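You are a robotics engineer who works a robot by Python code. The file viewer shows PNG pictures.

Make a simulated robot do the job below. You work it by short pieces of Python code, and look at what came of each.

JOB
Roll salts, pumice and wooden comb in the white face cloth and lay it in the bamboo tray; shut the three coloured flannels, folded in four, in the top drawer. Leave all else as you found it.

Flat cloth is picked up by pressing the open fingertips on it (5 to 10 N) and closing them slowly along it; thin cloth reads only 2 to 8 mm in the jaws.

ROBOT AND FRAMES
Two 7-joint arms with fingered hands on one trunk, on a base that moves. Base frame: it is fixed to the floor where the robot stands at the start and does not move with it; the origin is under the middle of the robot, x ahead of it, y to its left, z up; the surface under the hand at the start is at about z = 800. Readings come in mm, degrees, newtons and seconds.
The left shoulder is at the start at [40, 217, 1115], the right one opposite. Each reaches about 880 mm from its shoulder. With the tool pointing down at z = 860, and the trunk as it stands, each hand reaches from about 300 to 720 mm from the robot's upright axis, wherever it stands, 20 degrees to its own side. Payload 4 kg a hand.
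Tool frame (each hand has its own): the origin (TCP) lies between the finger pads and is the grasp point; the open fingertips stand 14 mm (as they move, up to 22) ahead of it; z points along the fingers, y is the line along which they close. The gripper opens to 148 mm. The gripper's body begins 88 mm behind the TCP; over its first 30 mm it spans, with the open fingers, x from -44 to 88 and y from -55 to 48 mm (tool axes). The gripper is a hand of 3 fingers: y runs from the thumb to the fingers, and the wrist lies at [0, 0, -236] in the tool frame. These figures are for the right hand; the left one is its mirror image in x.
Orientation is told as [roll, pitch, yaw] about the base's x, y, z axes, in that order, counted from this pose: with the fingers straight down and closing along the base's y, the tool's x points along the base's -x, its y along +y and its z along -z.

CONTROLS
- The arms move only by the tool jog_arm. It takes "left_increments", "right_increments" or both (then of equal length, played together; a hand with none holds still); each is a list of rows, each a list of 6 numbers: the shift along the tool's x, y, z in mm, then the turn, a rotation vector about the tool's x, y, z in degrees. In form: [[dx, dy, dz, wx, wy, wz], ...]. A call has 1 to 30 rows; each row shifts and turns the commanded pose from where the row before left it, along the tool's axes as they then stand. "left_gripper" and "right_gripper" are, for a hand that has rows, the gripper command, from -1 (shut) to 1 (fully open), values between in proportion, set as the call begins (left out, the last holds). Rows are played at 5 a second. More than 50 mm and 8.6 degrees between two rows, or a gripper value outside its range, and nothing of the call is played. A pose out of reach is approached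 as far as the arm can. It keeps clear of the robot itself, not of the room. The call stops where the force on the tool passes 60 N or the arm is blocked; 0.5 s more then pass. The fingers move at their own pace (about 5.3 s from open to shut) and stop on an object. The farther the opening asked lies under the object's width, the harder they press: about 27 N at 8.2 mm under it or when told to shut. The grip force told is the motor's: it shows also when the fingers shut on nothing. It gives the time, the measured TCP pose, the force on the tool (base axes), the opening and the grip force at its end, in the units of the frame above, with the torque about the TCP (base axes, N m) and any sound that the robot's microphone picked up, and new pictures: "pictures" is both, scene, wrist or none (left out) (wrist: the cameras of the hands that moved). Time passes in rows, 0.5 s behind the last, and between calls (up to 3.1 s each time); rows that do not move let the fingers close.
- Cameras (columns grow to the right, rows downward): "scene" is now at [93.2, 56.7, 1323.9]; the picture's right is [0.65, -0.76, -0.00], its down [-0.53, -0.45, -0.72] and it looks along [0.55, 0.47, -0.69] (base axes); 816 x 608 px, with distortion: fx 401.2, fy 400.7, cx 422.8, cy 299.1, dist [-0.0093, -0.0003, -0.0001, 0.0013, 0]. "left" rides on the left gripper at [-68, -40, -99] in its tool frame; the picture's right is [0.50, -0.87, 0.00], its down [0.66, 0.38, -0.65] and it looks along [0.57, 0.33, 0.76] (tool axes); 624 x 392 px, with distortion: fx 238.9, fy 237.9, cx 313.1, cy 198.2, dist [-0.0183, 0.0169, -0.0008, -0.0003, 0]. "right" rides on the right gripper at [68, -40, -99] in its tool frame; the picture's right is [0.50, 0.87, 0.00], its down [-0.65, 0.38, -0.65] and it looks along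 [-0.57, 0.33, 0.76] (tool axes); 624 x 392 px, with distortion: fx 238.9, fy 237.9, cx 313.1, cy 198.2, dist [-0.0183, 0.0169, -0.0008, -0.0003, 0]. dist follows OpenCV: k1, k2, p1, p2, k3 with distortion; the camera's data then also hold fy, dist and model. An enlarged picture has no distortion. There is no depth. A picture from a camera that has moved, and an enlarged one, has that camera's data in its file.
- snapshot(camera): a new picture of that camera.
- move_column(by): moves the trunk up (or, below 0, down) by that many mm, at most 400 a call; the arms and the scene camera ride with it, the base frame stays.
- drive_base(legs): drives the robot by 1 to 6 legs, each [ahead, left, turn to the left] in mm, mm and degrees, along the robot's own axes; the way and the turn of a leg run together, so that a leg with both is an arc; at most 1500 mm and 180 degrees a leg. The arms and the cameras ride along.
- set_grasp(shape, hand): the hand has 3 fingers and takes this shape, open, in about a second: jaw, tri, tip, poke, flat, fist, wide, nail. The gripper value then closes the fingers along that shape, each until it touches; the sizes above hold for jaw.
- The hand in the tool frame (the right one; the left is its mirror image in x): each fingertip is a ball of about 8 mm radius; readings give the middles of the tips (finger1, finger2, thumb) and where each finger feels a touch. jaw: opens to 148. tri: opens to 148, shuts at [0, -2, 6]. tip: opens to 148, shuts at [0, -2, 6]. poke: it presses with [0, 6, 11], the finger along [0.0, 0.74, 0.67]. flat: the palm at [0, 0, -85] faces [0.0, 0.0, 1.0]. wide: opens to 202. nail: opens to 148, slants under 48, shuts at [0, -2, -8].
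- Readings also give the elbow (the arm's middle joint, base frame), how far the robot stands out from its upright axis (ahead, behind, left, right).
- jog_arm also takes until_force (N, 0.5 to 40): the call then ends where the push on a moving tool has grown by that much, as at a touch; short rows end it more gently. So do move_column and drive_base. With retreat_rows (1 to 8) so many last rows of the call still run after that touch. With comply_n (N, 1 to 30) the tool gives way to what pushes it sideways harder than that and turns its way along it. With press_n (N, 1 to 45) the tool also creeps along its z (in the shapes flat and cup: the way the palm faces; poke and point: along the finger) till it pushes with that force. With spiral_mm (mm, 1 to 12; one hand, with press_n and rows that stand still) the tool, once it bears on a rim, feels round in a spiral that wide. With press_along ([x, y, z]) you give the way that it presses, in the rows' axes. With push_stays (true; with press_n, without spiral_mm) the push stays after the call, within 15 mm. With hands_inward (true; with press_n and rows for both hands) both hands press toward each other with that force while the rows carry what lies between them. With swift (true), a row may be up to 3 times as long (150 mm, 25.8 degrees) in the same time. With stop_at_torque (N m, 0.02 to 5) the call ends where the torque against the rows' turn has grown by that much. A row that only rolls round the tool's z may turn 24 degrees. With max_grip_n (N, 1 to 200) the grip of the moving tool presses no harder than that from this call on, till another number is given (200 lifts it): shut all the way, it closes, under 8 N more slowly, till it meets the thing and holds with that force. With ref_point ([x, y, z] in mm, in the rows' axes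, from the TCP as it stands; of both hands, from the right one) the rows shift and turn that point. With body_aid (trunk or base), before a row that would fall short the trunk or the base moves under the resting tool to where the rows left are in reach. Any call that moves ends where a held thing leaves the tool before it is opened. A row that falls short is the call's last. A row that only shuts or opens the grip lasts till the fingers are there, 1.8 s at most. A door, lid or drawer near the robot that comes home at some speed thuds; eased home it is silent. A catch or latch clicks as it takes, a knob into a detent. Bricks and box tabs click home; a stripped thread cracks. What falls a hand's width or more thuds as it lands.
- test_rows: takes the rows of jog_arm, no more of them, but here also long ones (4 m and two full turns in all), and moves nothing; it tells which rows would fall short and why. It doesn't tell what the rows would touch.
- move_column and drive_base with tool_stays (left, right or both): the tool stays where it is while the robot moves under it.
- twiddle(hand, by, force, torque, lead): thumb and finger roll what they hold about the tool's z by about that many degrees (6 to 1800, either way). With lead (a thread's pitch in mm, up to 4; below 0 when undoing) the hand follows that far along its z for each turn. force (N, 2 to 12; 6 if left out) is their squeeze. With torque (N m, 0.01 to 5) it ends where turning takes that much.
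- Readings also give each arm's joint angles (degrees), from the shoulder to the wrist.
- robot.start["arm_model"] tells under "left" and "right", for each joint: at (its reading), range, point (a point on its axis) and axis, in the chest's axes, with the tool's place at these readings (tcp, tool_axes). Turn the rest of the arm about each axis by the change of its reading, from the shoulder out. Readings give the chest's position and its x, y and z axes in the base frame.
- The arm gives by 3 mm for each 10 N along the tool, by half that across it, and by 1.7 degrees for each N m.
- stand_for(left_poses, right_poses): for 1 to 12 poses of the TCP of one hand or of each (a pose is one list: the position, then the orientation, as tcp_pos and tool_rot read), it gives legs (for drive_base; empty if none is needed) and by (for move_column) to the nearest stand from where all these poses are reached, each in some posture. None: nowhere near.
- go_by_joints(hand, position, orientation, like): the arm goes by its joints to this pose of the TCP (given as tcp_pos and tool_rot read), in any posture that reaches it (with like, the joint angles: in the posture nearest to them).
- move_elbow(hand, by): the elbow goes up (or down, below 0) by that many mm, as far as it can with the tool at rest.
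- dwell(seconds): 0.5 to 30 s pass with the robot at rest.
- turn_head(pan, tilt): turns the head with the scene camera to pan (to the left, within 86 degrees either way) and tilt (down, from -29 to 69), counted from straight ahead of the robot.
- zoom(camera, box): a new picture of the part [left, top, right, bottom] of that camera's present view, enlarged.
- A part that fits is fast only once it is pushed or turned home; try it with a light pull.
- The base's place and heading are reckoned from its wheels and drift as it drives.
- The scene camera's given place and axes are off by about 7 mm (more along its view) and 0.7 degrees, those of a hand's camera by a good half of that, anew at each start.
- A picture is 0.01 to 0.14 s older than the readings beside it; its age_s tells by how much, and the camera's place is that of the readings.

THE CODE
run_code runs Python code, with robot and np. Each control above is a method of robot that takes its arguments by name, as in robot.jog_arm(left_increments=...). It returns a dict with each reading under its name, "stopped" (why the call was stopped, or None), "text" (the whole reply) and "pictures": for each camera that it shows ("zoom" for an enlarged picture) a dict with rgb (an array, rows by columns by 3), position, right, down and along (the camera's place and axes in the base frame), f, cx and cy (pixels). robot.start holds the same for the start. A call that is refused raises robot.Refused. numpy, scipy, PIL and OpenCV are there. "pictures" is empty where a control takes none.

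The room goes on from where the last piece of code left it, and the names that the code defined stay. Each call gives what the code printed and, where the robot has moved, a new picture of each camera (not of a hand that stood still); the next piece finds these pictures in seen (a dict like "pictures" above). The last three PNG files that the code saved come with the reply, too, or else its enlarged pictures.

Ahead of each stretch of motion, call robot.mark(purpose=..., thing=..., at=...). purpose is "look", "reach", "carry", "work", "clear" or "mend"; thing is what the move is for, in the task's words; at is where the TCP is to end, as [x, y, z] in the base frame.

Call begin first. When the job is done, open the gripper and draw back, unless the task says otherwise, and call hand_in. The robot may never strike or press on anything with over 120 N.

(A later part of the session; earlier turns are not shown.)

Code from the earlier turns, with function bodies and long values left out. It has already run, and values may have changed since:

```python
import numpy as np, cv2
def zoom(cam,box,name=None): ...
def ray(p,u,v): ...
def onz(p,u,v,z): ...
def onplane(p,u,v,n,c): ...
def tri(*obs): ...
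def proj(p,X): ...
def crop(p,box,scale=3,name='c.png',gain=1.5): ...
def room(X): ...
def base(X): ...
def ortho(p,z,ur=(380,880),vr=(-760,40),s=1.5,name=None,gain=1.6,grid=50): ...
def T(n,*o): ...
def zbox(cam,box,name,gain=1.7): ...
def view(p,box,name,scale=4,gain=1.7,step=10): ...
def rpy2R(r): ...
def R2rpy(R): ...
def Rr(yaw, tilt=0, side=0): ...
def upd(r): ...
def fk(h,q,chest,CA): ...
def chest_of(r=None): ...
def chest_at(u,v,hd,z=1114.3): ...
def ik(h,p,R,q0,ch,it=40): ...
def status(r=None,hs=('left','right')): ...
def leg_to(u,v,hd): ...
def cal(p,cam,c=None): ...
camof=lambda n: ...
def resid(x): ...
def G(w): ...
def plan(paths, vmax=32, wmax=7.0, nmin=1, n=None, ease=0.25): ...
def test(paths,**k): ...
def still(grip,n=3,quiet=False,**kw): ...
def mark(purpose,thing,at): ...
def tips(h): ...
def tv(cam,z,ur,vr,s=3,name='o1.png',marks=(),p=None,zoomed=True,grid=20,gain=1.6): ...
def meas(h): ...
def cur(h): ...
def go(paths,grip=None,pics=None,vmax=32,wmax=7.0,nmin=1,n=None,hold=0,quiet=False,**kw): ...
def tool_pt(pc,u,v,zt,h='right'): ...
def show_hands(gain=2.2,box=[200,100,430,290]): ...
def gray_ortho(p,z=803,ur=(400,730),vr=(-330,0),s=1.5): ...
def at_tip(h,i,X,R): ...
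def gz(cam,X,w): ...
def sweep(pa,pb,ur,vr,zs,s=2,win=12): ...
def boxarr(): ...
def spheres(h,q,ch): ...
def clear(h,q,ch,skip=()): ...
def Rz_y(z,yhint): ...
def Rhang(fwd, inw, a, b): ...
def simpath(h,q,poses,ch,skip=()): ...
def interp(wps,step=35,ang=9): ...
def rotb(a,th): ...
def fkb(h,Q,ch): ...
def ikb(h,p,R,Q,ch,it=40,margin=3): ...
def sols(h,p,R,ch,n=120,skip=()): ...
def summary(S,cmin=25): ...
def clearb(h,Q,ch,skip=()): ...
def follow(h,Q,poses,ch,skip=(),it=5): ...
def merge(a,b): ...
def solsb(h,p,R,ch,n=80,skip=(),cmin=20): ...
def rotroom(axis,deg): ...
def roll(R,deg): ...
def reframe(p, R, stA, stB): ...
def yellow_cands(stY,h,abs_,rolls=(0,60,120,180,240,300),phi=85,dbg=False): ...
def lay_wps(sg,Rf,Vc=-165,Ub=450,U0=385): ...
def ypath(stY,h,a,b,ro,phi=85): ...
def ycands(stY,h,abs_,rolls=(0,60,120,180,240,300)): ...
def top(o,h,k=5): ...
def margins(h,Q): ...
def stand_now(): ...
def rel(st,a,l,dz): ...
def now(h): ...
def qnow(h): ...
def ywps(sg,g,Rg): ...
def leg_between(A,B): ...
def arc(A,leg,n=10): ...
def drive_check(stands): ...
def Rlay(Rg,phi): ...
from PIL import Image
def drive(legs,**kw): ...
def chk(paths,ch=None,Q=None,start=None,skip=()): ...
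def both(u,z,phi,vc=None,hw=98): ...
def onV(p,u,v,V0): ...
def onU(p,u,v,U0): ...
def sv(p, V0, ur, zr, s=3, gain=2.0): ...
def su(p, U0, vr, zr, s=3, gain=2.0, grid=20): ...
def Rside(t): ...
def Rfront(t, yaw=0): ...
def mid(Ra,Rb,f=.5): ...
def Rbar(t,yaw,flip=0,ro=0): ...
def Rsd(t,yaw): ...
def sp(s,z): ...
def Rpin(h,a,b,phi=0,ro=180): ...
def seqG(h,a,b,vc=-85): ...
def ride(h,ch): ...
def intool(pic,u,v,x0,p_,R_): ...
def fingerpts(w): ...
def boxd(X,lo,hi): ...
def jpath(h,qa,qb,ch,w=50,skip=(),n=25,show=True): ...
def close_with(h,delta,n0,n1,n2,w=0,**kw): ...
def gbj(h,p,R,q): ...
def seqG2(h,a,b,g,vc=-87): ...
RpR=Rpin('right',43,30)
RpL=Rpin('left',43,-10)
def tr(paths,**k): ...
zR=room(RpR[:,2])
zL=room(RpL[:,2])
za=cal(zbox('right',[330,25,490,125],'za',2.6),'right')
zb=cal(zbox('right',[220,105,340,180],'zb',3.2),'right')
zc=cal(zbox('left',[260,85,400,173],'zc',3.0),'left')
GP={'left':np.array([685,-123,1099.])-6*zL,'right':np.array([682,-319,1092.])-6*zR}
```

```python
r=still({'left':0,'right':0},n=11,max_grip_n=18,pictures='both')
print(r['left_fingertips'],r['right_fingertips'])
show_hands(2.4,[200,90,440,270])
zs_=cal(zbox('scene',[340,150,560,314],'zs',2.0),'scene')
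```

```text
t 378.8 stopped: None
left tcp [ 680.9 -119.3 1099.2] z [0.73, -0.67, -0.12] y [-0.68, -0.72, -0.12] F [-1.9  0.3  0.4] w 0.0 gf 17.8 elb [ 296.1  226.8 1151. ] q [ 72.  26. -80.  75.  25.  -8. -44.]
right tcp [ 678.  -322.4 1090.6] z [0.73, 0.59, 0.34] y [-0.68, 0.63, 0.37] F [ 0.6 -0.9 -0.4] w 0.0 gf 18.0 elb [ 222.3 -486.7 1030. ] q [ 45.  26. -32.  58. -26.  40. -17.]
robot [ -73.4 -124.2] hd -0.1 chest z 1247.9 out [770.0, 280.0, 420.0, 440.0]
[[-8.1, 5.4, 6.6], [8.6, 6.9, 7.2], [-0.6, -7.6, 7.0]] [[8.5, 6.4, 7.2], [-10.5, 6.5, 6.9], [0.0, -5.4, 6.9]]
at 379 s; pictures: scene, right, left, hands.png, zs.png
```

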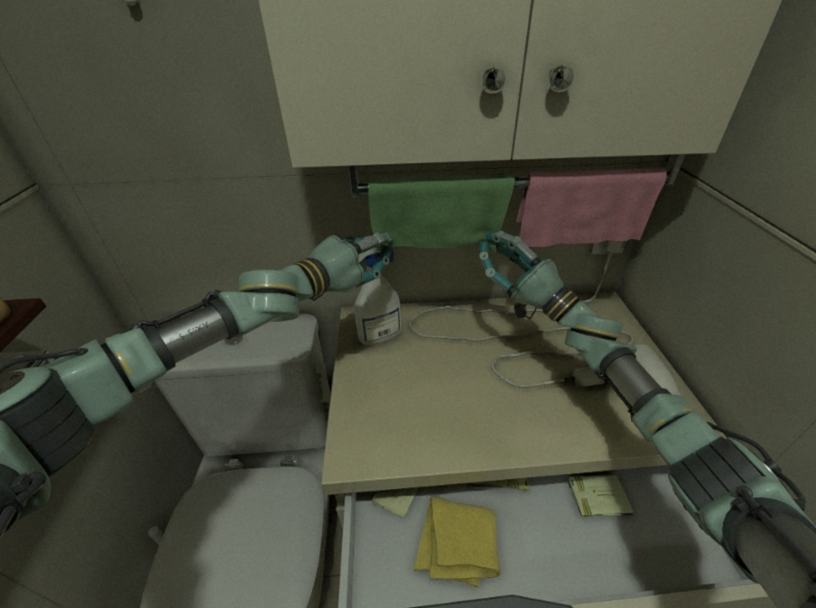

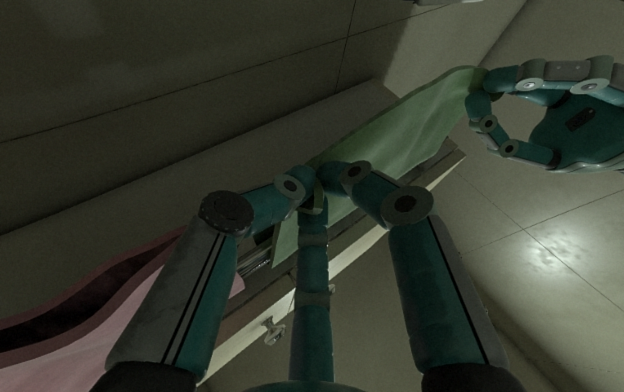

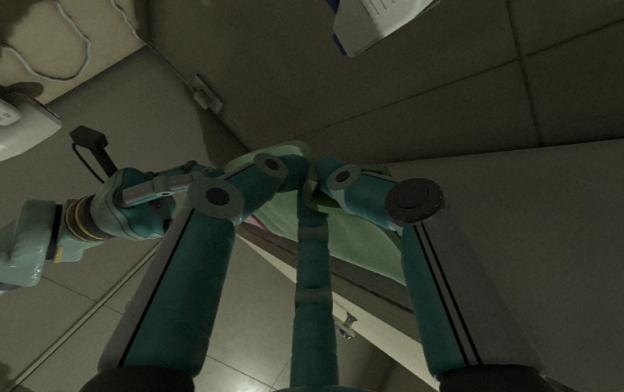

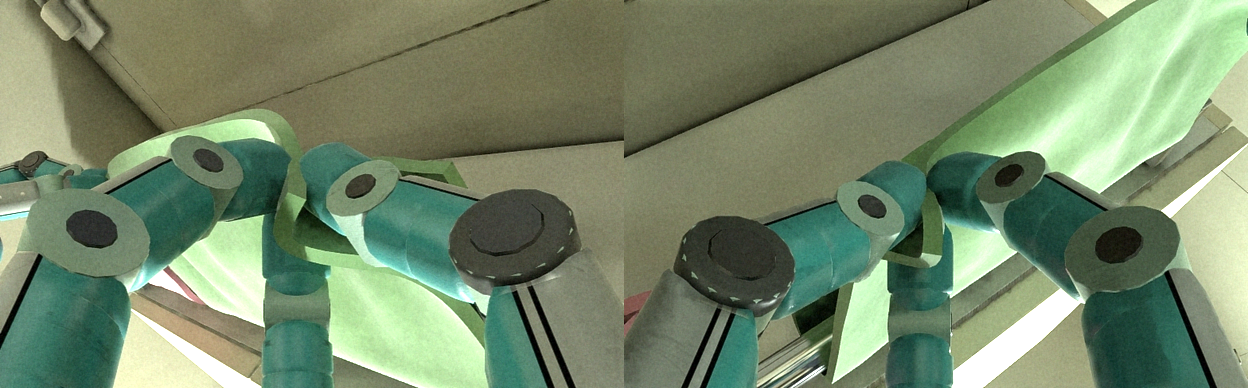

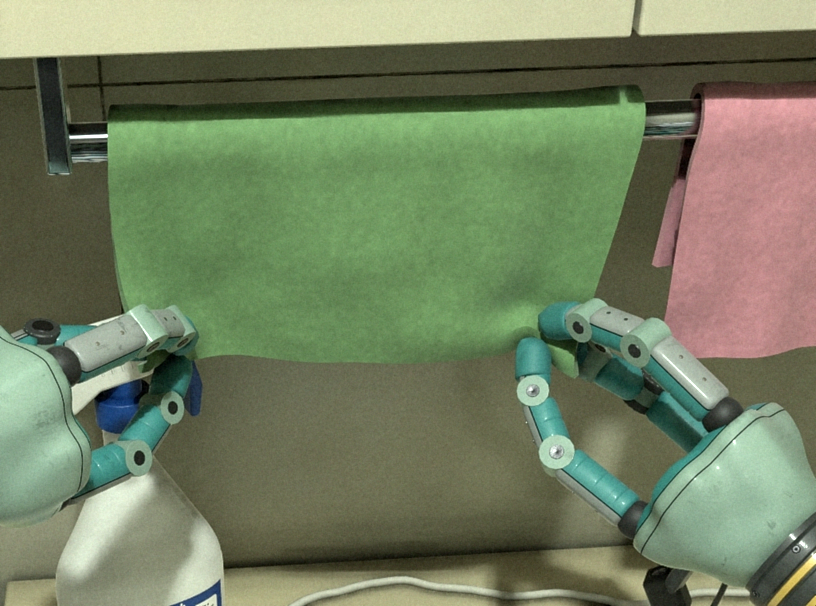

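```python
def two(u,vc,z,phi,hw=98,bR=30,bL=-10,du=0):
    RL=Rpin('left',43,bL,phi);RR=Rpin('right',43,bR,phi)
    return (np.array([u,vc+hw,z])-6*room(RL[:,2]),RL),(np.array([u+du,vc-hw,z])-6*room(RR[:,2]),RR)
def LR(wp): return {'left':[w[0] for w in wp],'right':[w[1] for w in wp]}
wp=[two(600,-219,1105,22),two(490,-208,1080,48),two(420,-150,1030,66),two(352,-87,985,76),two(450,-87,945,72),two(570,-87,893,70),two(495,-87,880,80),two(436,-87,830,90)]
chk(LR(wp),skip=('rail',));tr(LR(wp[:4]),vmax=24)
```

```text
left [ 596. -117. 1107.] {'err': 0, 'cl': 91, 'lim': 49, 'jump': 9, 'tot': 27} [ 88.  34. -96.  95.  52. -25. -30.] elb [ 291.  270. 1232.]
left [ 488. -106. 1084.] {'err': 0, 'cl': 98, 'lim': 34, 'jump': 8, 'tot': 31} [ 100.   38. -107.  110.   83.  -32.  -26.] elb [ 272.  297. 1290.]
left [ 419.  -48. 1034.] {'err': 0, 'cl': 86, 'lim': 30, 'jump': 9, 'tot': 27} [  99.   47. -112.  114.  110.  -35.  -42.] elb [ 238.  342. 1281.]
left [352.  15. 989.] {'err': 0, 'cl': 46, 'lim': 25, 'jump': 4, 'tot': 11} [  95.   58. -113.  119.  120.  -41.  -51.] elb [ 186.  390. 1254.]
left [449.  15. 949.] {'err': 0, 'cl': 27, 'lim': 30, 'jump': 6, 'tot': 22} [  85.   49. -106.   97.  131.  -44.  -69.] elb [ 229.  351. 1218.]
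left [569.  15. 897.] {'err': 0, 'cl': 28, 'lim': 16, 'jump': 13, 'tot': 42} [ 75.  31. -96.  55. 148. -60. -89.] elb [ 286.  257. 1159.]
left [495.  15. 884.] {'err': 0, 'cl': 45, 'lim': 17, 'jump': 6, 'tot': 16} [  76.   38. -101.   71.  147.  -58.  -78.] elb [ 265.  295. 1167.]
left [437.  15. 834.] {'err': 0, 'cl': 38, 'lim': 15, 'jump': 2, 'tot': 5} [  71.   39. -104.   73.  149.  -60.  -76.] elb [ 255.  298. 1143.]
right [ 595. -321. 1105.] {'err': 0, 'cl': 64, 'lim': 47, 'jump': 16, 'tot': 42} [ 48.  51. -55.  97. -13.  -1.  25.] elb [ 168. -607. 1095.]
right [ 486. -310. 1082.] {'err': 0, 'cl': 9, 'lim': 21, 'jump': 10, 'tot': 39} [ 77.  66. -92. 123.  22. -24.  34.] elb [ 138. -662. 1207.]
right [ 416. -252. 1033.] {'err': 0, 'cl': 12, 'lim': 11, 'jump': 6, 'tot': 18} [ 80.  61. -99. 133.  39. -41.  43.] elb [ 169. -645. 1210.]
right [ 349. -189.  989.] {'err': 0, 'cl': 37, 'lim': 3, 'jump': 6, 'tot': 19} [ 73.  51. -98. 141.  40. -60.  60.] elb [ 211. -604. 1172.]
right [ 447. -189.  949.] {'err': 0, 'cl': 70, 'lim': 8, 'jump': 6, 'tot': 22} [ 72.  46. -99. 120.  35. -41.  48.] elb [ 229. -583. 1160.]
right [ 567. -189.  896.] {'err': 0, 'cl': 78, 'lim': 32, 'jump': 9, 'tot': 33} [  75.   34. -107.   87.   37.  -16.   33.] elb [ 275. -521. 1157.]
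right [ 492. -189.  884.] {'err': 0, 'cl': 81, 'lim': 37, 'jump': 5, 'tot': 13} [  77.   38. -110.  100.   43.  -24.   39.] elb [ 263. -545. 1168.]
right [ 434. -189.  834.] {'err': 0, 'cl': 58, 'lim': 33, 'jump': 1, 'tot': 4} [  74.   38. -114.  103.   47.  -23.   40.] elb [ 258. -545. 1153.]
20 rows: every row is in reach
left
at 379 s; pictures: scene
```

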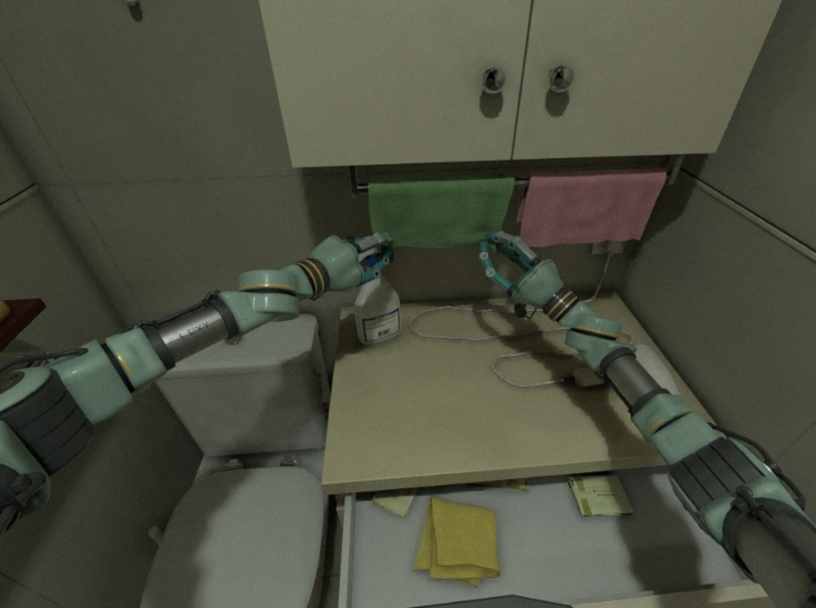

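```python
wp=[two(600,-216,1095,22),two(535,-180,1068,46),two(440,-120,1025,66),two(356,-87,985,76)]
chk(LR(wp),skip=('rail',))
mark('carry','green flannel',wp[-1][0][0])
r=go(LR(wp[:2]),vmax=20,wmax=6,pics='both')
```

```text
left [ 596. -114. 1097.] {'err': 0, 'cl': 88, 'lim': 49, 'jump': 9, 'tot': 26} [ 86.  34. -95.  95.  51. -24. -30.] elb [ 289.  272. 1224.]
left [ 532.  -78. 1072.] {'err': 0, 'cl': 100, 'lim': 30, 'jump': 21, 'tot': 48} [ 104.   37. -117.  100.   99.  -20.  -50.] elb [ 274.  290. 1308.]
left [ 439.  -18. 1029.] {'err': 0, 'cl': 90, 'lim': 30, 'jump': 7, 'tot': 24} [ 101.   48. -116.  109.  123.  -34.  -58.] elb [ 231.  348. 1288.]
left [356.  15. 989.] {'err': 0, 'cl': 66, 'lim': 26, 'jump': 4, 'tot': 10} [ 100.   56. -121.  118.  124.  -36.  -56.] elb [ 193.  384. 1272.]
right [ 595. -318. 1095.] {'err': 0, 'cl': 69, 'lim': 48, 'jump': 16, 'tot': 41} [ 46.  50. -54.  96. -13.  -1.  24.] elb [ 167. -602. 1086.]
right [ 530. -282. 1070.] {'err': 0, 'cl': 37, 'lim': 30, 'jump': 13, 'tot': 37} [ 74.  58. -90. 114.  18. -23.  36.] elb [ 179. -634. 1188.]
right [ 436. -222. 1028.] {'err': 0, 'cl': 38, 'lim': 14, 'jump': 6, 'tot': 22} [ 80.  55. -98. 130.  39. -44.  46.] elb [ 201. -620. 1202.]
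right [ 353. -189.  989.] {'err': 0, 'cl': 55, 'lim': 4, 'jump': 5, 'tot': 15} [ 74.  51. -99. 140.  41. -59.  60.] elb [ 212. -604. 1174.]
t 381.6 stopped: None
left tcp [ 532.7  -78.6 1071.7] z [0.43, -0.67, -0.61] y [-0.56, -0.72, 0.4] F [-1.3 -0.5  0.8] w 0.0 gf 17.9 elb [ 268.2  300.8 1285. ] q [  99.   39. -109.  102.   93.  -26.  -44.]
right tcp [ 529.5 -282.5 1069.9] z [0.75, 0.59, -0.29] y [-0.21, 0.64, 0.74] F [ 0.4 -0.8 -1. ] w 0.0 gf 18.1 elb [ 174.4 -636.5 1187. ] q [ 73.  59. -88. 115.  19. -24.  34.]
robot [ -73.4 -124.2] hd -0.1 chest z 1247.9 out [630.0, 280.0, 500.0, 580.0]
at 382 s; pictures: scene, right, left
```

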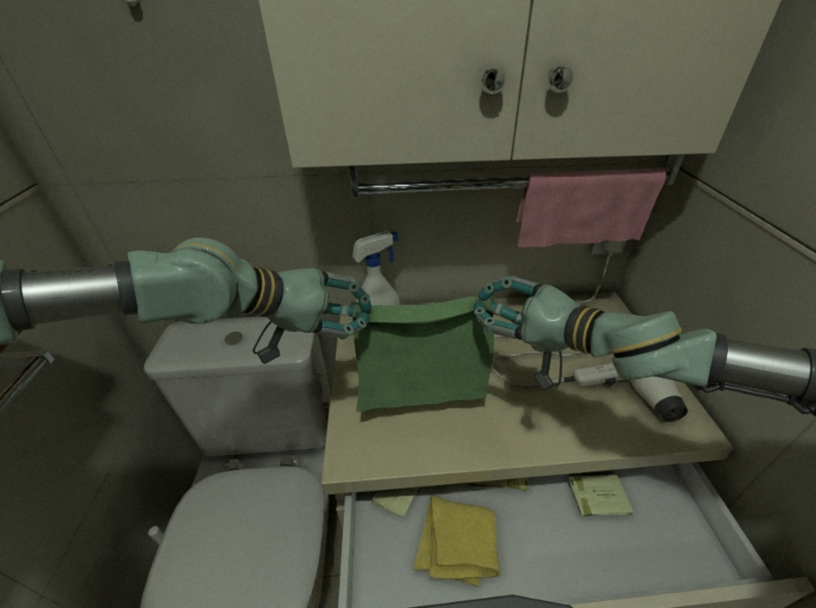

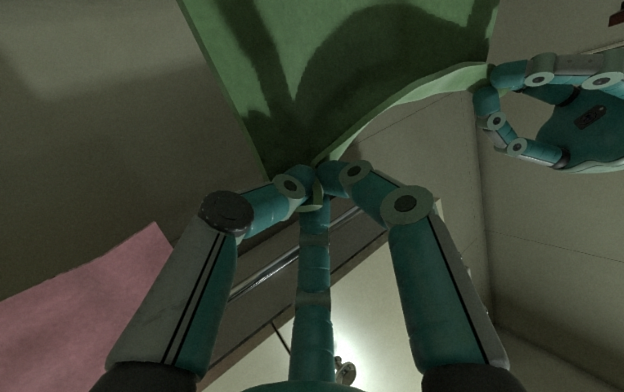

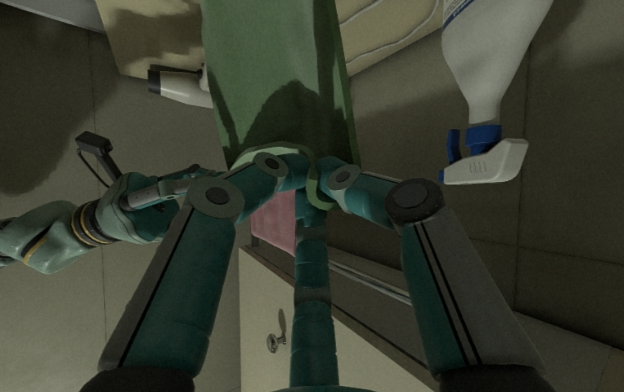

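```python
def two(u,vc,z,phL,phR=None,hw=98,bR=30,bL=-10,du=0):
    RL=Rpin('left',43,bL,phL);RR=Rpin('right',43,bR,phL if phR is None else phR)
    return (np.array([u,vc+hw,z])-6*room(RL[:,2]),RL),(np.array([u+du,vc-hw,z])-6*room(RR[:,2]),RR)
wp=[two(440,-120,1042,64,72),two(356,-87,1028,74,90),two(350,-87,988,74,90)]
wq=[two(450,-87,945,72,86),two(566,-87,893,70,82),two(495,-87,880,80,86),two(436,-87,830,90,92)]
chk(LR(wp+wq),skip=('rail',));tr(LR(wp),vmax=20)
r=go(LR(wp),vmax=20,wmax=6,pics='both',hold=1)
```

```text
left [ 439.  -18. 1046.] {'err': 0, 'cl': 82, 'lim': 34, 'jump': 8, 'tot': 26} [ 100.   50. -110.  110.  119.  -38.  -52.] elb [ 224.  356. 1281.]
left [ 355.   15. 1032.] {'err': 0, 'cl': 71, 'lim': 23, 'jump': 4, 'tot': 11} [ 102.   59. -114.  121.  123.  -43.  -49.] elb [ 178.  393. 1279.]
left [349.  15. 992.] {'err': 0, 'cl': 52, 'lim': 23, 'jump': 3, 'tot': 6} [  96.   59. -116.  121.  117.  -38.  -50.] elb [ 182.  392. 1260.]
left [449.  15. 949.] {'err': 0, 'cl': 30, 'lim': 29, 'jump': 7, 'tot': 24} [  86.   49. -108.   97.  132.  -43.  -70.] elb [ 230.  350. 1221.]
left [565.  15. 897.] {'err': 0, 'cl': 30, 'lim': 16, 'jump': 12, 'tot': 40} [ 75.  32. -97.  56. 148. -59. -89.] elb [ 284.  261. 1162.]
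left [495.  15. 884.] {'err': 0, 'cl': 47, 'lim': 16, 'jump': 5, 'tot': 14} [  76.   38. -102.   70.  148.  -58.  -79.] elb [ 266.  294. 1170.]
left [437.  15. 834.] {'err': 0, 'cl': 39, 'lim': 14, 'jump': 2, 'tot': 5} [  72.   38. -105.   72.  150.  -59.  -77.] elb [ 256.  297. 1145.]
right [ 437. -222. 1046.] {'err': 0, 'cl': 38, 'lim': 16, 'jump': 9, 'tot': 33} [  89.   54. -102.  128.   53.  -43.   43.] elb [ 208. -617. 1237.]
right [ 354. -189. 1032.] {'err': 0, 'cl': 59, 'lim': 8, 'jump': 6, 'tot': 17} [  94.   49. -105.  136.   69.  -50.   54.] elb [ 228. -598. 1258.]
right [ 348. -189.  992.] {'err': 0, 'cl': 73, 'lim': 8, 'jump': 4, 'tot': 9} [  87.   49. -106.  135.   61.  -50.   55.] elb [ 228. -598. 1225.]
right [ 448. -189.  949.] {'err': 0, 'cl': 78, 'lim': 14, 'jump': 6, 'tot': 22} [  84.   43. -108.  114.   61.  -35.   37.] elb [ 252. -569. 1210.]
right [ 563. -189.  897.] {'err': 0, 'cl': 104, 'lim': 21, 'jump': 22, 'tot': 45} [  88.   28. -126.   82.   94.   -7.   -7.] elb [ 302. -490. 1220.]
right [ 493. -189.  884.] {'err': 0, 'cl': 100, 'lim': 26, 'jump': 19, 'tot': 31} [  80.   37. -112.   97.   64.  -22.   24.] elb [ 271. -537. 1182.]
right [ 434. -189.  834.] {'err': 0, 'cl': 59, 'lim': 35, 'jump': 3, 'tot': 8} [  72.   39. -110.  102.   59.  -26.   30.] elb [ 253. -547. 1146.]
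15 rows: every row is in reach
left 
t 389.9 stopped: None
left tcp [348.9  16.6 992.4] z [0.09, -0.67, -0.74] y [-0.31, -0.72, 0.62] F [-1.2  0.   1. ] w 0.0 gf 18.2 elb [ 178.1  393.5 1261. ] q [  97.   59. -115.  122.  116.  -39.  -49.]
right tcp [ 348.4 -188.4  993.1] z [0.34, 0.59, -0.73] y [0.37, 0.63, 0.68] F [-0.2 -0.  -0.1] w 0.0 gf 17.8 elb [ 225.8 -600.  1223. ] q [  86.   50. -104.  136.   61.  -51.   55.]
robot [ -73.4 -124.2] hd -0.1 chest z 1248.1 out [460.0, 280.0, 590.0, 550.0]
at 390 s; pictures: scene, right, left
```

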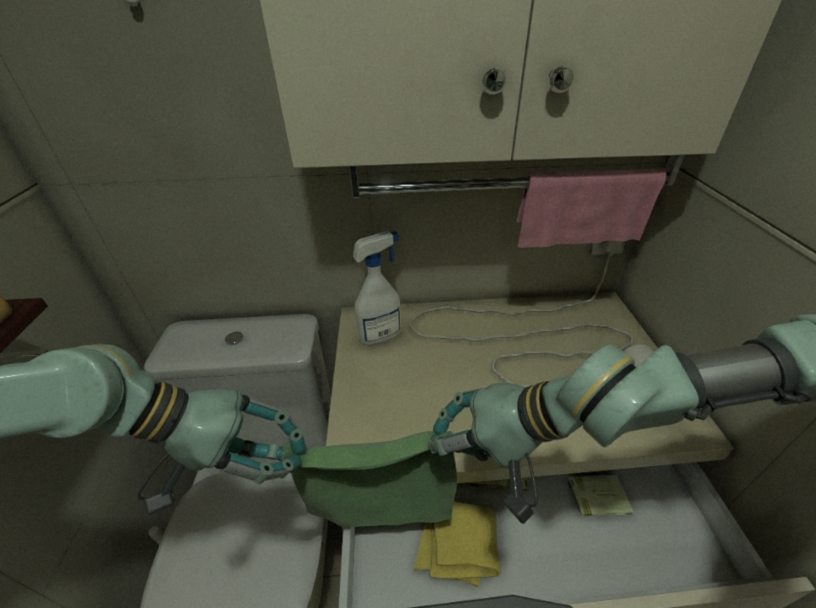

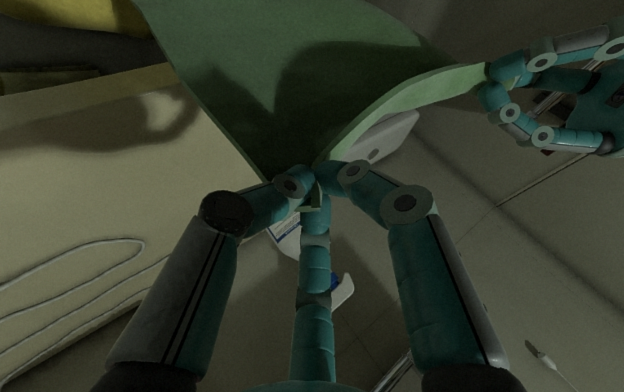

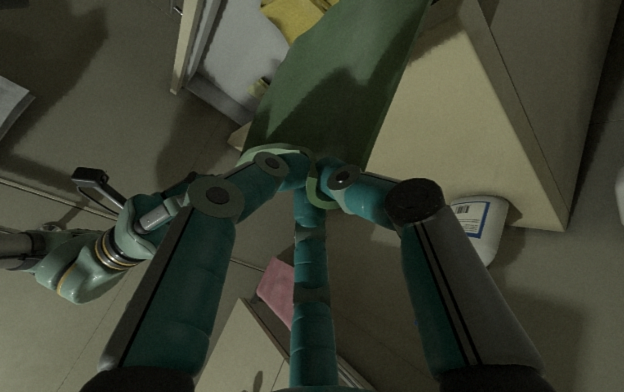

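```python
wq=[two(450,-87,948,72,86,hw=99.5),two(566,-87,893,70,82,hw=99.5)]
mark('work','green flannel',wq[-1][0][0])
r=go(LR(wq),vmax=18,wmax=6,pics='both',hold=1)
tv('scene',803,(370,600),(-260,90),s=2.6,name='o1.png')
```

```text
t 394.6 stopped: None
left tcp [566.1  14.3 897.4] z [0.13, -0.67, -0.73] y [-0.36, -0.72, 0.6] F [-1.7  0.   0.8] w 0.0 gf 18.1 elb [ 277.9  265.4 1154. ] q [ 73.  33. -91.  58. 143. -61. -86.]
right tcp [ 562.9 -190.3  896.3] z [0.44, 0.59, -0.68] y [0.27, 0.63, 0.73] F [ 0.3  0.4 -1. ] w 0.0 gf 17.7 elb [ 291.6 -506.2 1203. ] q [  84.   31. -118.   84.   88.  -14.   -2.]
robot [ -73.4 -124.2] hd -0.1 chest z 1248.0 out [670.0, 280.0, 450.0, 460.0]
at 395 s; pictures: scene, right, left, o1.png
```

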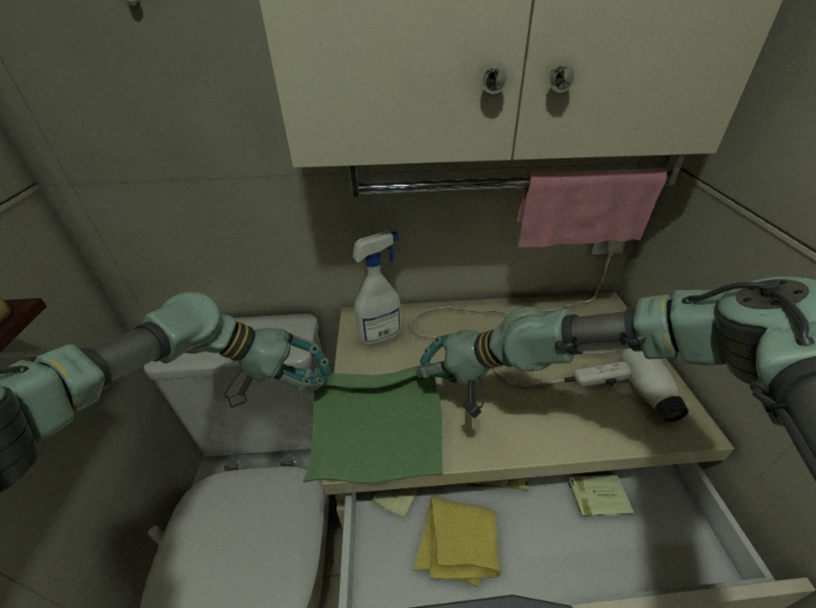

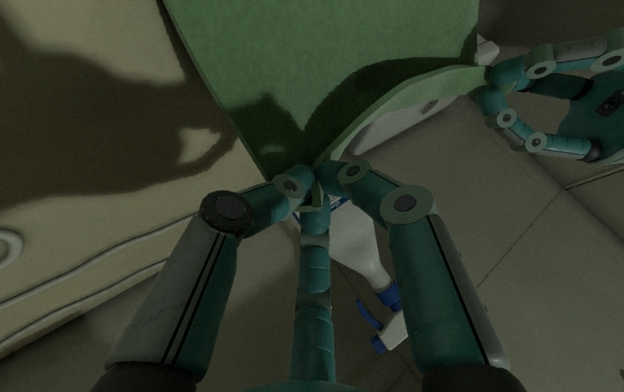

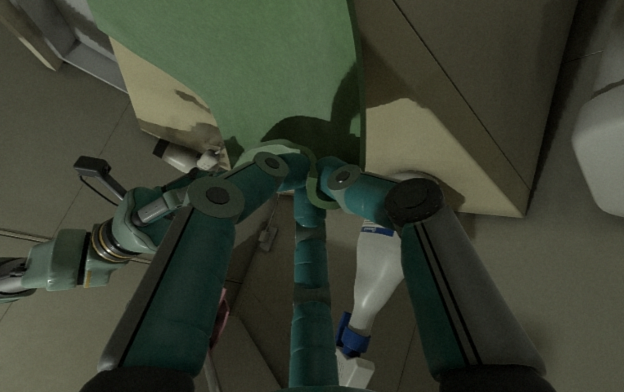

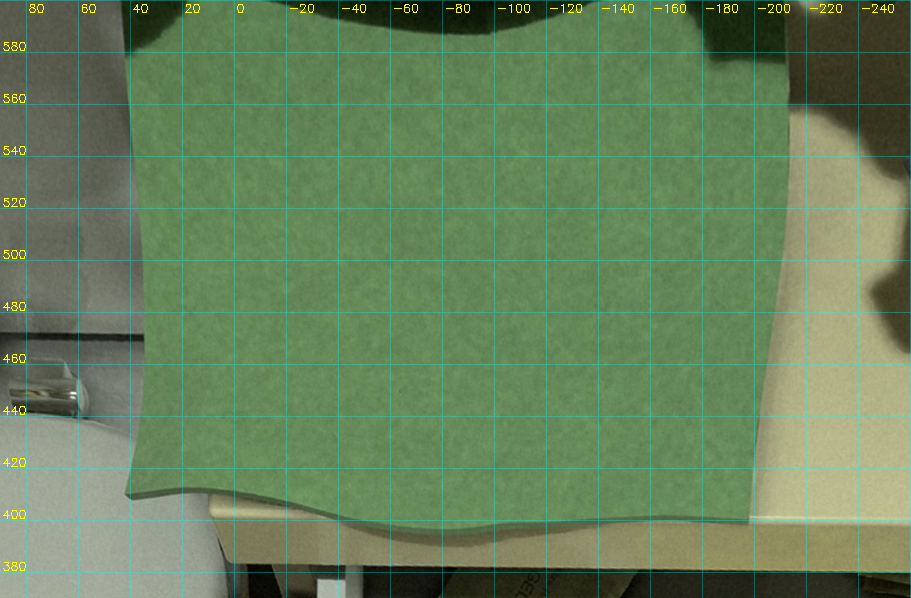

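```python
wq=[two(587,-87,893,70,82,hw=99.5),two(550,-87,897,73,83,hw=99.5),two(500,-86,878,80,86,hw=99.5),two(443,-84,832,90,92,hw=99.5,du=-7)]
mark('work','green flannel',wq[-1][0][0])
r=go(LR(wq),vmax=16,wmax=6,pics='both',hold=1)
tv('scene',810,(370,600),(-260,90),s=2.6,name='o1.png')
print(tips('left'),tips('right'))
pl=cal(r['pictures']['left'],'left');pr=cal(r['pictures']['right'],'right')
Image.fromarray(np.hstack([sv(pl,35,(390,580),(770,880),gain=3),sv(pr,-200,(390,580),(770,880),gain=3)])).save('o2.png')
```

```text
t 399.0 stopped: None
left tcp [443.8  18.7 837.4] z [-0.12, -0.68, -0.73] y [-0.13, -0.72, 0.69] F [-0.3 -0.2  0.8] w 0.0 gf 17.5 elb [ 244.   302.7 1127. ] q [ 66.  39. -94.  72. 144. -65. -71.]
right tcp [ 434.  -186.7  836.9] z [0.32, 0.59, -0.74] y [0.39, 0.63, 0.67] F [0.7 0.7 0.3] w 0.0 gf 18.3 elb [ 247.2 -551.7 1140. ] q [  70.   40. -107.  103.   58.  -29.   31.]
robot [ -73.4 -124.2] hd -0.1 chest z 1247.9 out [600.0, 280.0, 490.0, 500.0]
[[434.3  12.5 834. ]
 [449.1   7.9 837.8]
 [443.4  19.5 827.1]] [[ 430.7 -174.5  835.2]
 [ 447.3 -182.9  837.4]
 [ 434.1 -186.1  828.2]]
at 399 s; pictures: scene, right, left, o1.png, o2.png
```

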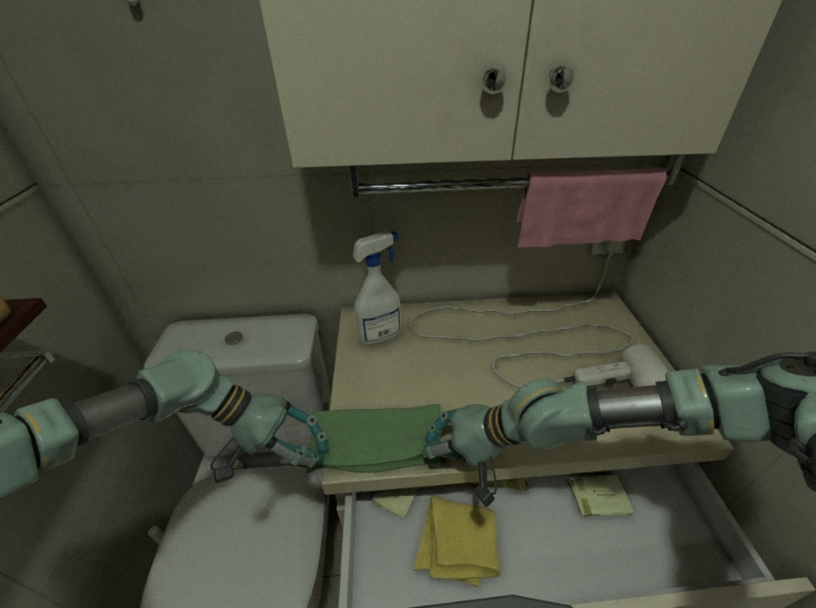

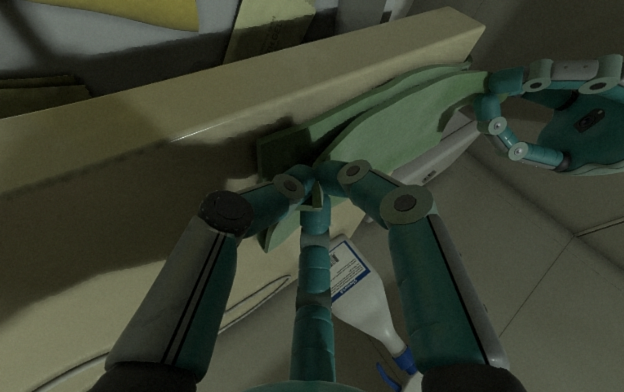

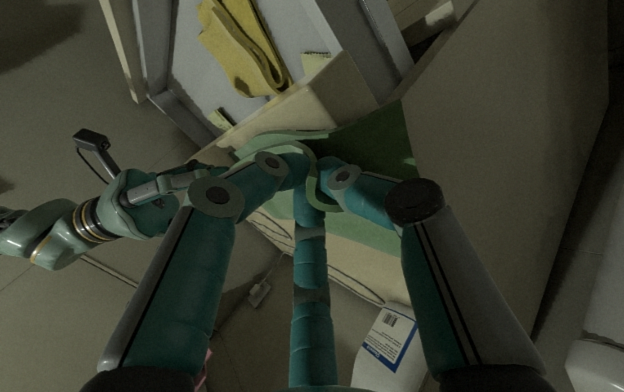

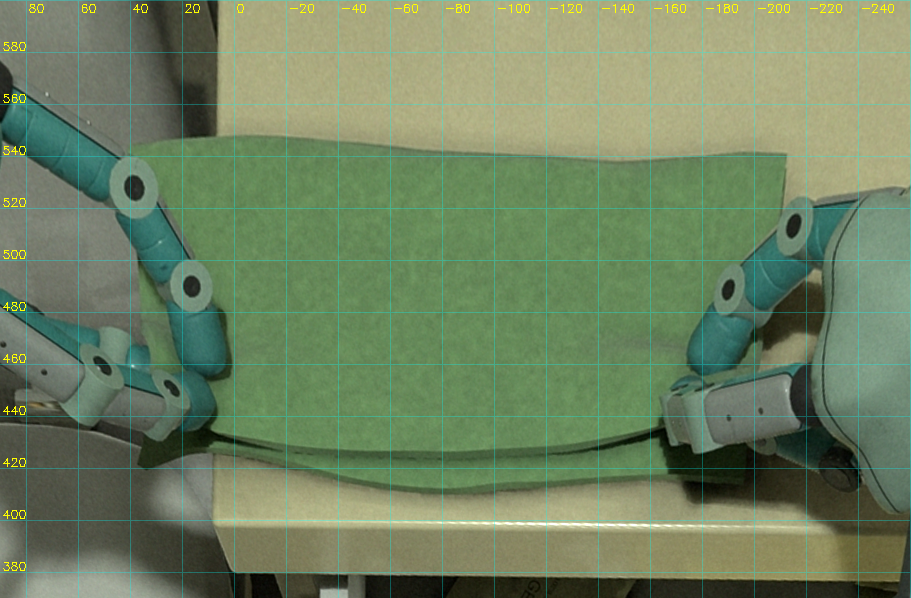

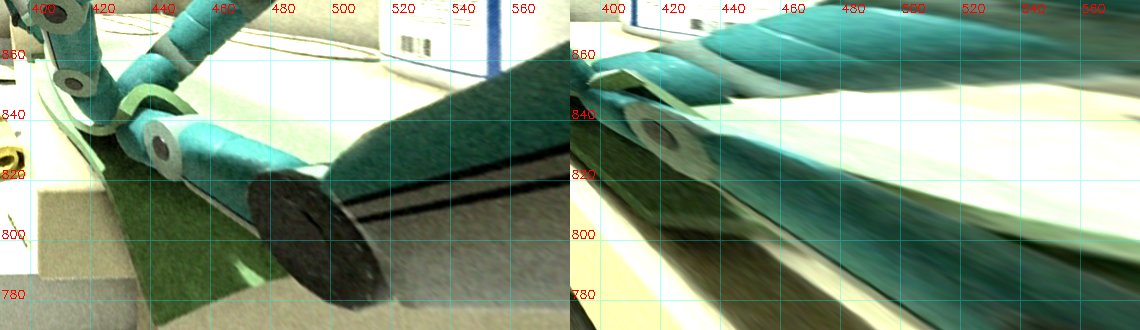

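```python
pL,RL=now('left');pR,RR_=now('right')
mark('clear','green flannel',pL+[20,70,0])
r=still({'left':22,'right':22},n=4,quiet=True)
r=go({'left':[(pL+[0,36,-3],RL),(pL+[22,70,-4],mid(RL,Rside(25),.45))],'right':[(pR+[0,-36,1],RR_),(pR+[15,-75,35],RR_)]},vmax=14,pics='both')
tv('scene',810,(370,600),(-260,90),s=2.6,name='o1.png')
zq=cal(zbox('left',[250,90,450,290],'zl',2.6),'left')
Image.fromarray(sv(zq,35,(400,570),(760,840),s=5,gain=3)).save('o2.png')
```

```text
t 403.8 stopped: None
left tcp [465.3  88.5 833.2] z [-0.07, -0.79, -0.61] y [-0.06, -0.6, 0.8] F [-0.9 -0.4  0.8] w 21.1 gf 0.0 elb [ 222.9  304.9 1091. ] q [ 57.  40. -77.  53. 156. -84. -80.]
right tcp [ 449.1 -261.4  871.1] z [0.32, 0.59, -0.74] y [0.39, 0.63, 0.67] F [ 1.3  0.7 -0.3] w 22.9 gf 0.0 elb [ 235.1 -587.8 1207. ] q [  84.   47. -121.  103.   80.  -17.    7.]
robot [ -73.4 -124.2] hd -0.1 chest z 1248.1 out [600.0, 280.0, 500.0, 540.0]
at 404 s; pictures: scene, right, left, o1.png, zl.png, o2.png
```

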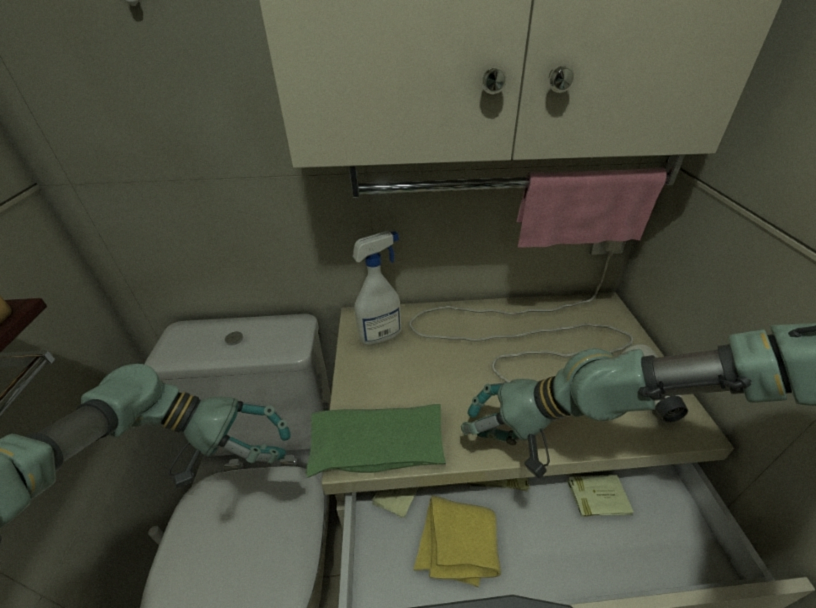

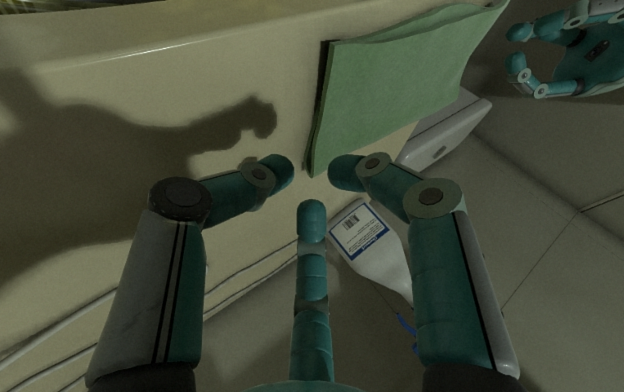

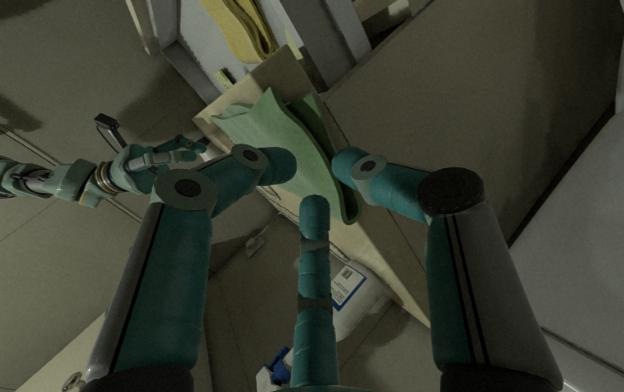

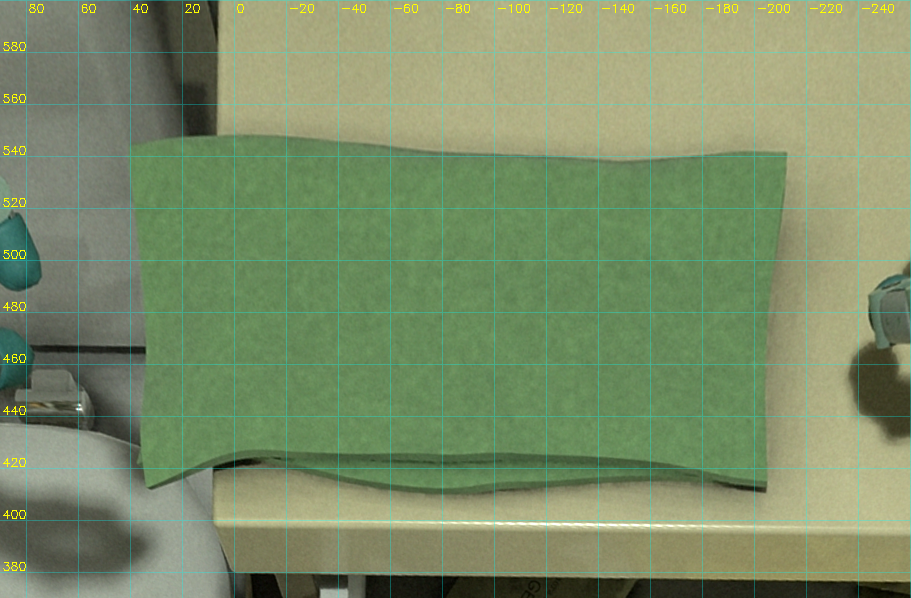

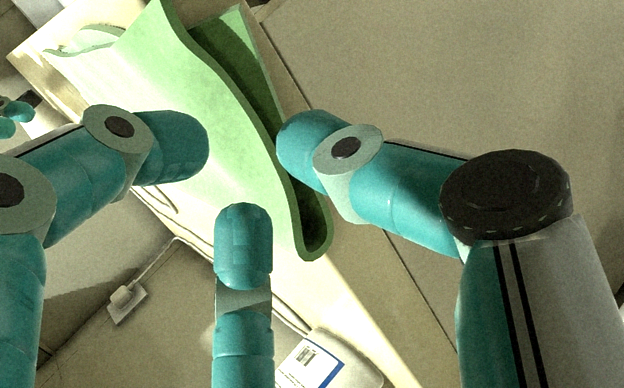

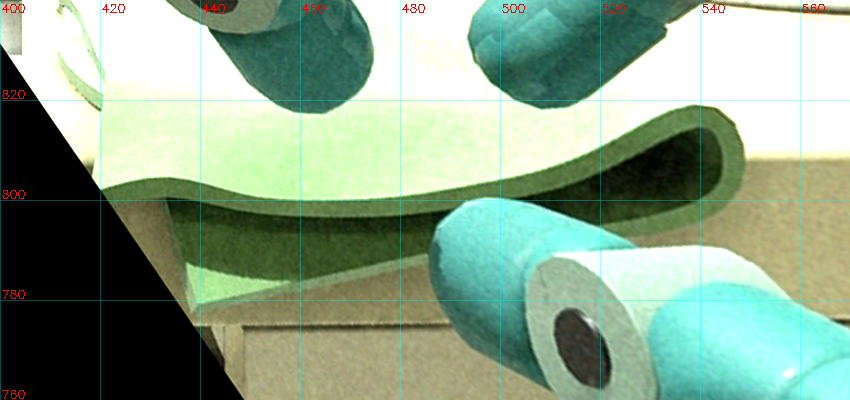

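```python
Uc=483
for yaw in(0,12):
    pf=[([Uc-6,66,814],Rsd(28,yaw)),([Uc,19,811],Rsd(25,yaw)),([Uc,45,870],Rsd(48,yaw/2)),([Uc,68,932],Rsd(70,0)),([Uc,45,903],Rsd(88,0)),([Uc,0,885],Rsd(108,0)),([Uc,-70,842],Rsd(130,0)),([Uc,-100,855],Rsd(128,0)),([Uc,-60,920],Rsd(90,0)),([Uc,70,870],Rsd(45,yaw)),([Uc,70,820],Rsd(25,yaw)),([Uc,19,818],Rsd(25,yaw)),([Uc,15,900],Rsd(40,0)),([330,-200,890],Rsd(50,0)),([300,-470,800],Rsd(60,0)),([295,-455,732],Rsd(60,0))]
    print(yaw);chk({'left':pf},skip=('dfloor',))
```

```text
0
left [477  66 814] {'err': 1, 'cl': 52, 'lim': 0, 'jump': 8, 'tot': 15} [ 52.  32. -71.  38. 164. -88. -86.] elb [ 231.  265. 1057.]
left [483  19 811] {'err': 0, 'cl': 54, 'lim': 0, 'jump': 2, 'tot': 5} [ 51.  28. -70.  36. 164. -86. -87.] elb [ 238.  238. 1046.]
left [483  45 870] {'err': 0, 'cl': 25, 'lim': 9, 'jump': 16, 'tot': 36} [ 67.  41. -87.  70. 139. -67. -61.] elb [ 242.  311. 1135.]
left [483  68 932] {'err': 0, 'cl': 24, 'lim': 31, 'jump': 10, 'tot': 28} [  86.   40. -102.   83.  126.  -74.  -32.] elb [ 265.  309. 1223.]
left [483  45 903] {'err': 0, 'cl': 77, 'lim': 35, 'jump': 6, 'tot': 18} [  90.   28. -112.   82.  117.  -79.  -15.] elb [ 304.  243. 1238.]
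left [483   0 885] {'err': 0, 'cl': 122, 'lim': 25, 'jump': 7, 'tot': 20} [  91.    9. -122.   72.  120.  -91.    0.] elb [ 334.  124. 1240.]
left [483 -70 842] {'err': 3, 'cl': 68, 'lim': 0, 'jump': 30, 'tot': 53} [  73.  -23. -132.   19.  127. -113.   -5.] elb [ 276.  -69. 1132.]
left [ 483 -100  855] {'err': 59, 'cl': 75, 'lim': 0, 'jump': 9, 'tot': 9} [  71.  -23. -130.   11.  128. -115.   -8.] elb [ 273.  -70. 1126.]
left [483 -60 920] {'err': 987, 'cl': -127, 'lim': 0, 'jump': 48, 'tot': 184} [ -20.  -23. -140.    2.  112. -135. -172.] elb [-166.  -66.  948.]
left [483  70 870] {'err': 1390, 'cl': -127, 'lim': 0, 'jump': 61, 'tot': 269} [  26.  -23.  -29.    2.  164. -164. -172.] elb [137. -62. 963.]
left [483  70 820] {'err': 872, 'cl': 26, 'lim': 0, 'jump': 46, 'tot': 91} [ 117.  -23.  -35.    2.  147. -154. -172.] elb [ 252.  -64. 1419.]
left [483  19 818] {'err': 1155, 'cl': 92, 'lim': 0, 'jump': 34, 'tot': 53} [ 170.  -23.  -52.    2.  124. -110. -172.] elb [   8.  -70. 1574.]
left [483  15 900] {'err': 1151, 'cl': 110, 'lim': 0, 'jump': 16, 'tot': 38} [ 170.  -23.  -25.    2.  147. -138. -172.] elb [  -0.  -60. 1580.]
left [ 330 -200  890] {'err': 1037, 'cl': 112, 'lim': 0, 'jump': 8, 'tot': 33} [ 170.  -23.  -15.    2.  140. -134. -172.] elb [  -2.  -55. 1582.]
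left [ 300 -470  800] {'err': 1067, 'cl': 115, 'lim': 0, 'jump': 3, 'tot': 20} [ 170.  -23.    5.    2.  139. -134. -172.] elb [  -2.  -46. 1586.]
left [ 295 -455  732] {'err': 1147, 'cl': 120, 'lim': 0, 'jump': 3, 'tot': 4} [ 170.  -20.    8.    2.  138. -134. -172.] elb [  -0.  -25. 1594.]
12
left [477  66 814] {'err': 0, 'cl': 25, 'lim': 7, 'jump': 7, 'tot': 20} [ 47.  41. -70.  58. 157. -64. -85.] elb [ 190.  313. 1054.]
left [483  19 811] {'err': 0, 'cl': 37, 'lim': 7, 'jump': 2, 'tot': 4} [ 46.  37. -70.  58. 157. -60. -86.] elb [ 198.  289. 1039.]
left [483  45 870] {'err': 0, 'cl': 12, 'lim': 15, 'jump': 10, 'tot': 30} [ 68.  43. -91.  75. 136. -58. -57.] elb [ 235.  324. 1142.]
left [483  68 932] {'err': 0, 'cl': 21, 'lim': 33, 'jump': 9, 'tot': 23} [  88.   40. -104.   83.  127.  -72.  -34.] elb [ 266.  308. 1229.]
left [483  45 903] {'err': 0, 'cl': 83, 'lim': 33, 'jump': 6, 'tot': 18} [  92.   28. -114.   82.  118.  -77.  -16.] elb [ 305.  240. 1246.]
left [483   0 885] {'err': 0, 'cl': 122, 'lim': 23, 'jump': 7, 'tot': 20} [  92.    8. -124.   72.  121.  -89.   -1.] elb [ 335.  120. 1246.]
left [483 -70 842] {'err': 6, 'cl': 67, 'lim': 0, 'jump': 30, 'tot': 53} [  73.  -23. -135.   19.  130. -113.   -5.] elb [ 276.  -68. 1133.]
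left [ 483 -100  855] {'err': 59, 'cl': 76, 'lim': 0, 'jump': 8, 'tot': 8} [  72.  -23. -133.   11.  130. -115.   -8.] elb [ 274.  -69. 1127.]
left [483 -60 920] {'err': 0, 'cl': 100, 'lim': 7, 'jump': 30, 'tot': 67} [  93.   13. -115.   77.  122.  -80.   -6.] elb [ 331.  151. 1257.]
left [483  70 870] {'err': 0, 'cl': -9, 'lim': 28, 'jump': 13, 'tot': 57} [ 65.  48. -88.  77. 136. -54. -58.] elb [ 212.  345. 1136.]
left [483  70 820] {'err': 0, 'cl': -3, 'lim': 2, 'jump': 12, 'tot': 32} [ 47.  40. -69.  54. 162. -68. -87.] elb [ 194.  306. 1051.]
left [483  19 818] {'err': 0, 'cl': 37, 'lim': 4, 'jump': 5, 'tot': 9} [ 47.  38. -71.  59. 158. -59. -86.] elb [ 199.  294. 1045.]
left [483  15 900] {'err': 0, 'cl': 25, 'lim': 11, 'jump': 8, 'tot': 22} [ 67.  41. -86.  71. 147. -65. -64.] elb [ 242.  311. 1135.]
left [ 330 -200  890] {'err': 0, 'cl': 23, 'lim': 24, 'jump': 15, 'tot': 81} [  80.   22. -112.  109.   78.  -34.   12.] elb [ 310.  208. 1179.]
left [ 300 -470  800] {'err': 52, 'cl': 56, 'lim': 0, 'jump': 11, 'tot': 62} [  65.  -23. -111.   52.   93.  -46.    5.] elb [ 260.  -74. 1102.]
left [ 295 -455  732] {'err': 56, 'cl': 10, 'lim': 0, 'jump': 7, 'tot': 12} [  55.  -23. -110.   42.   90.  -43.   -6.] elb [ 228.  -75. 1052.]
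at 404 s; pictures: none, as the robot has not moved
```

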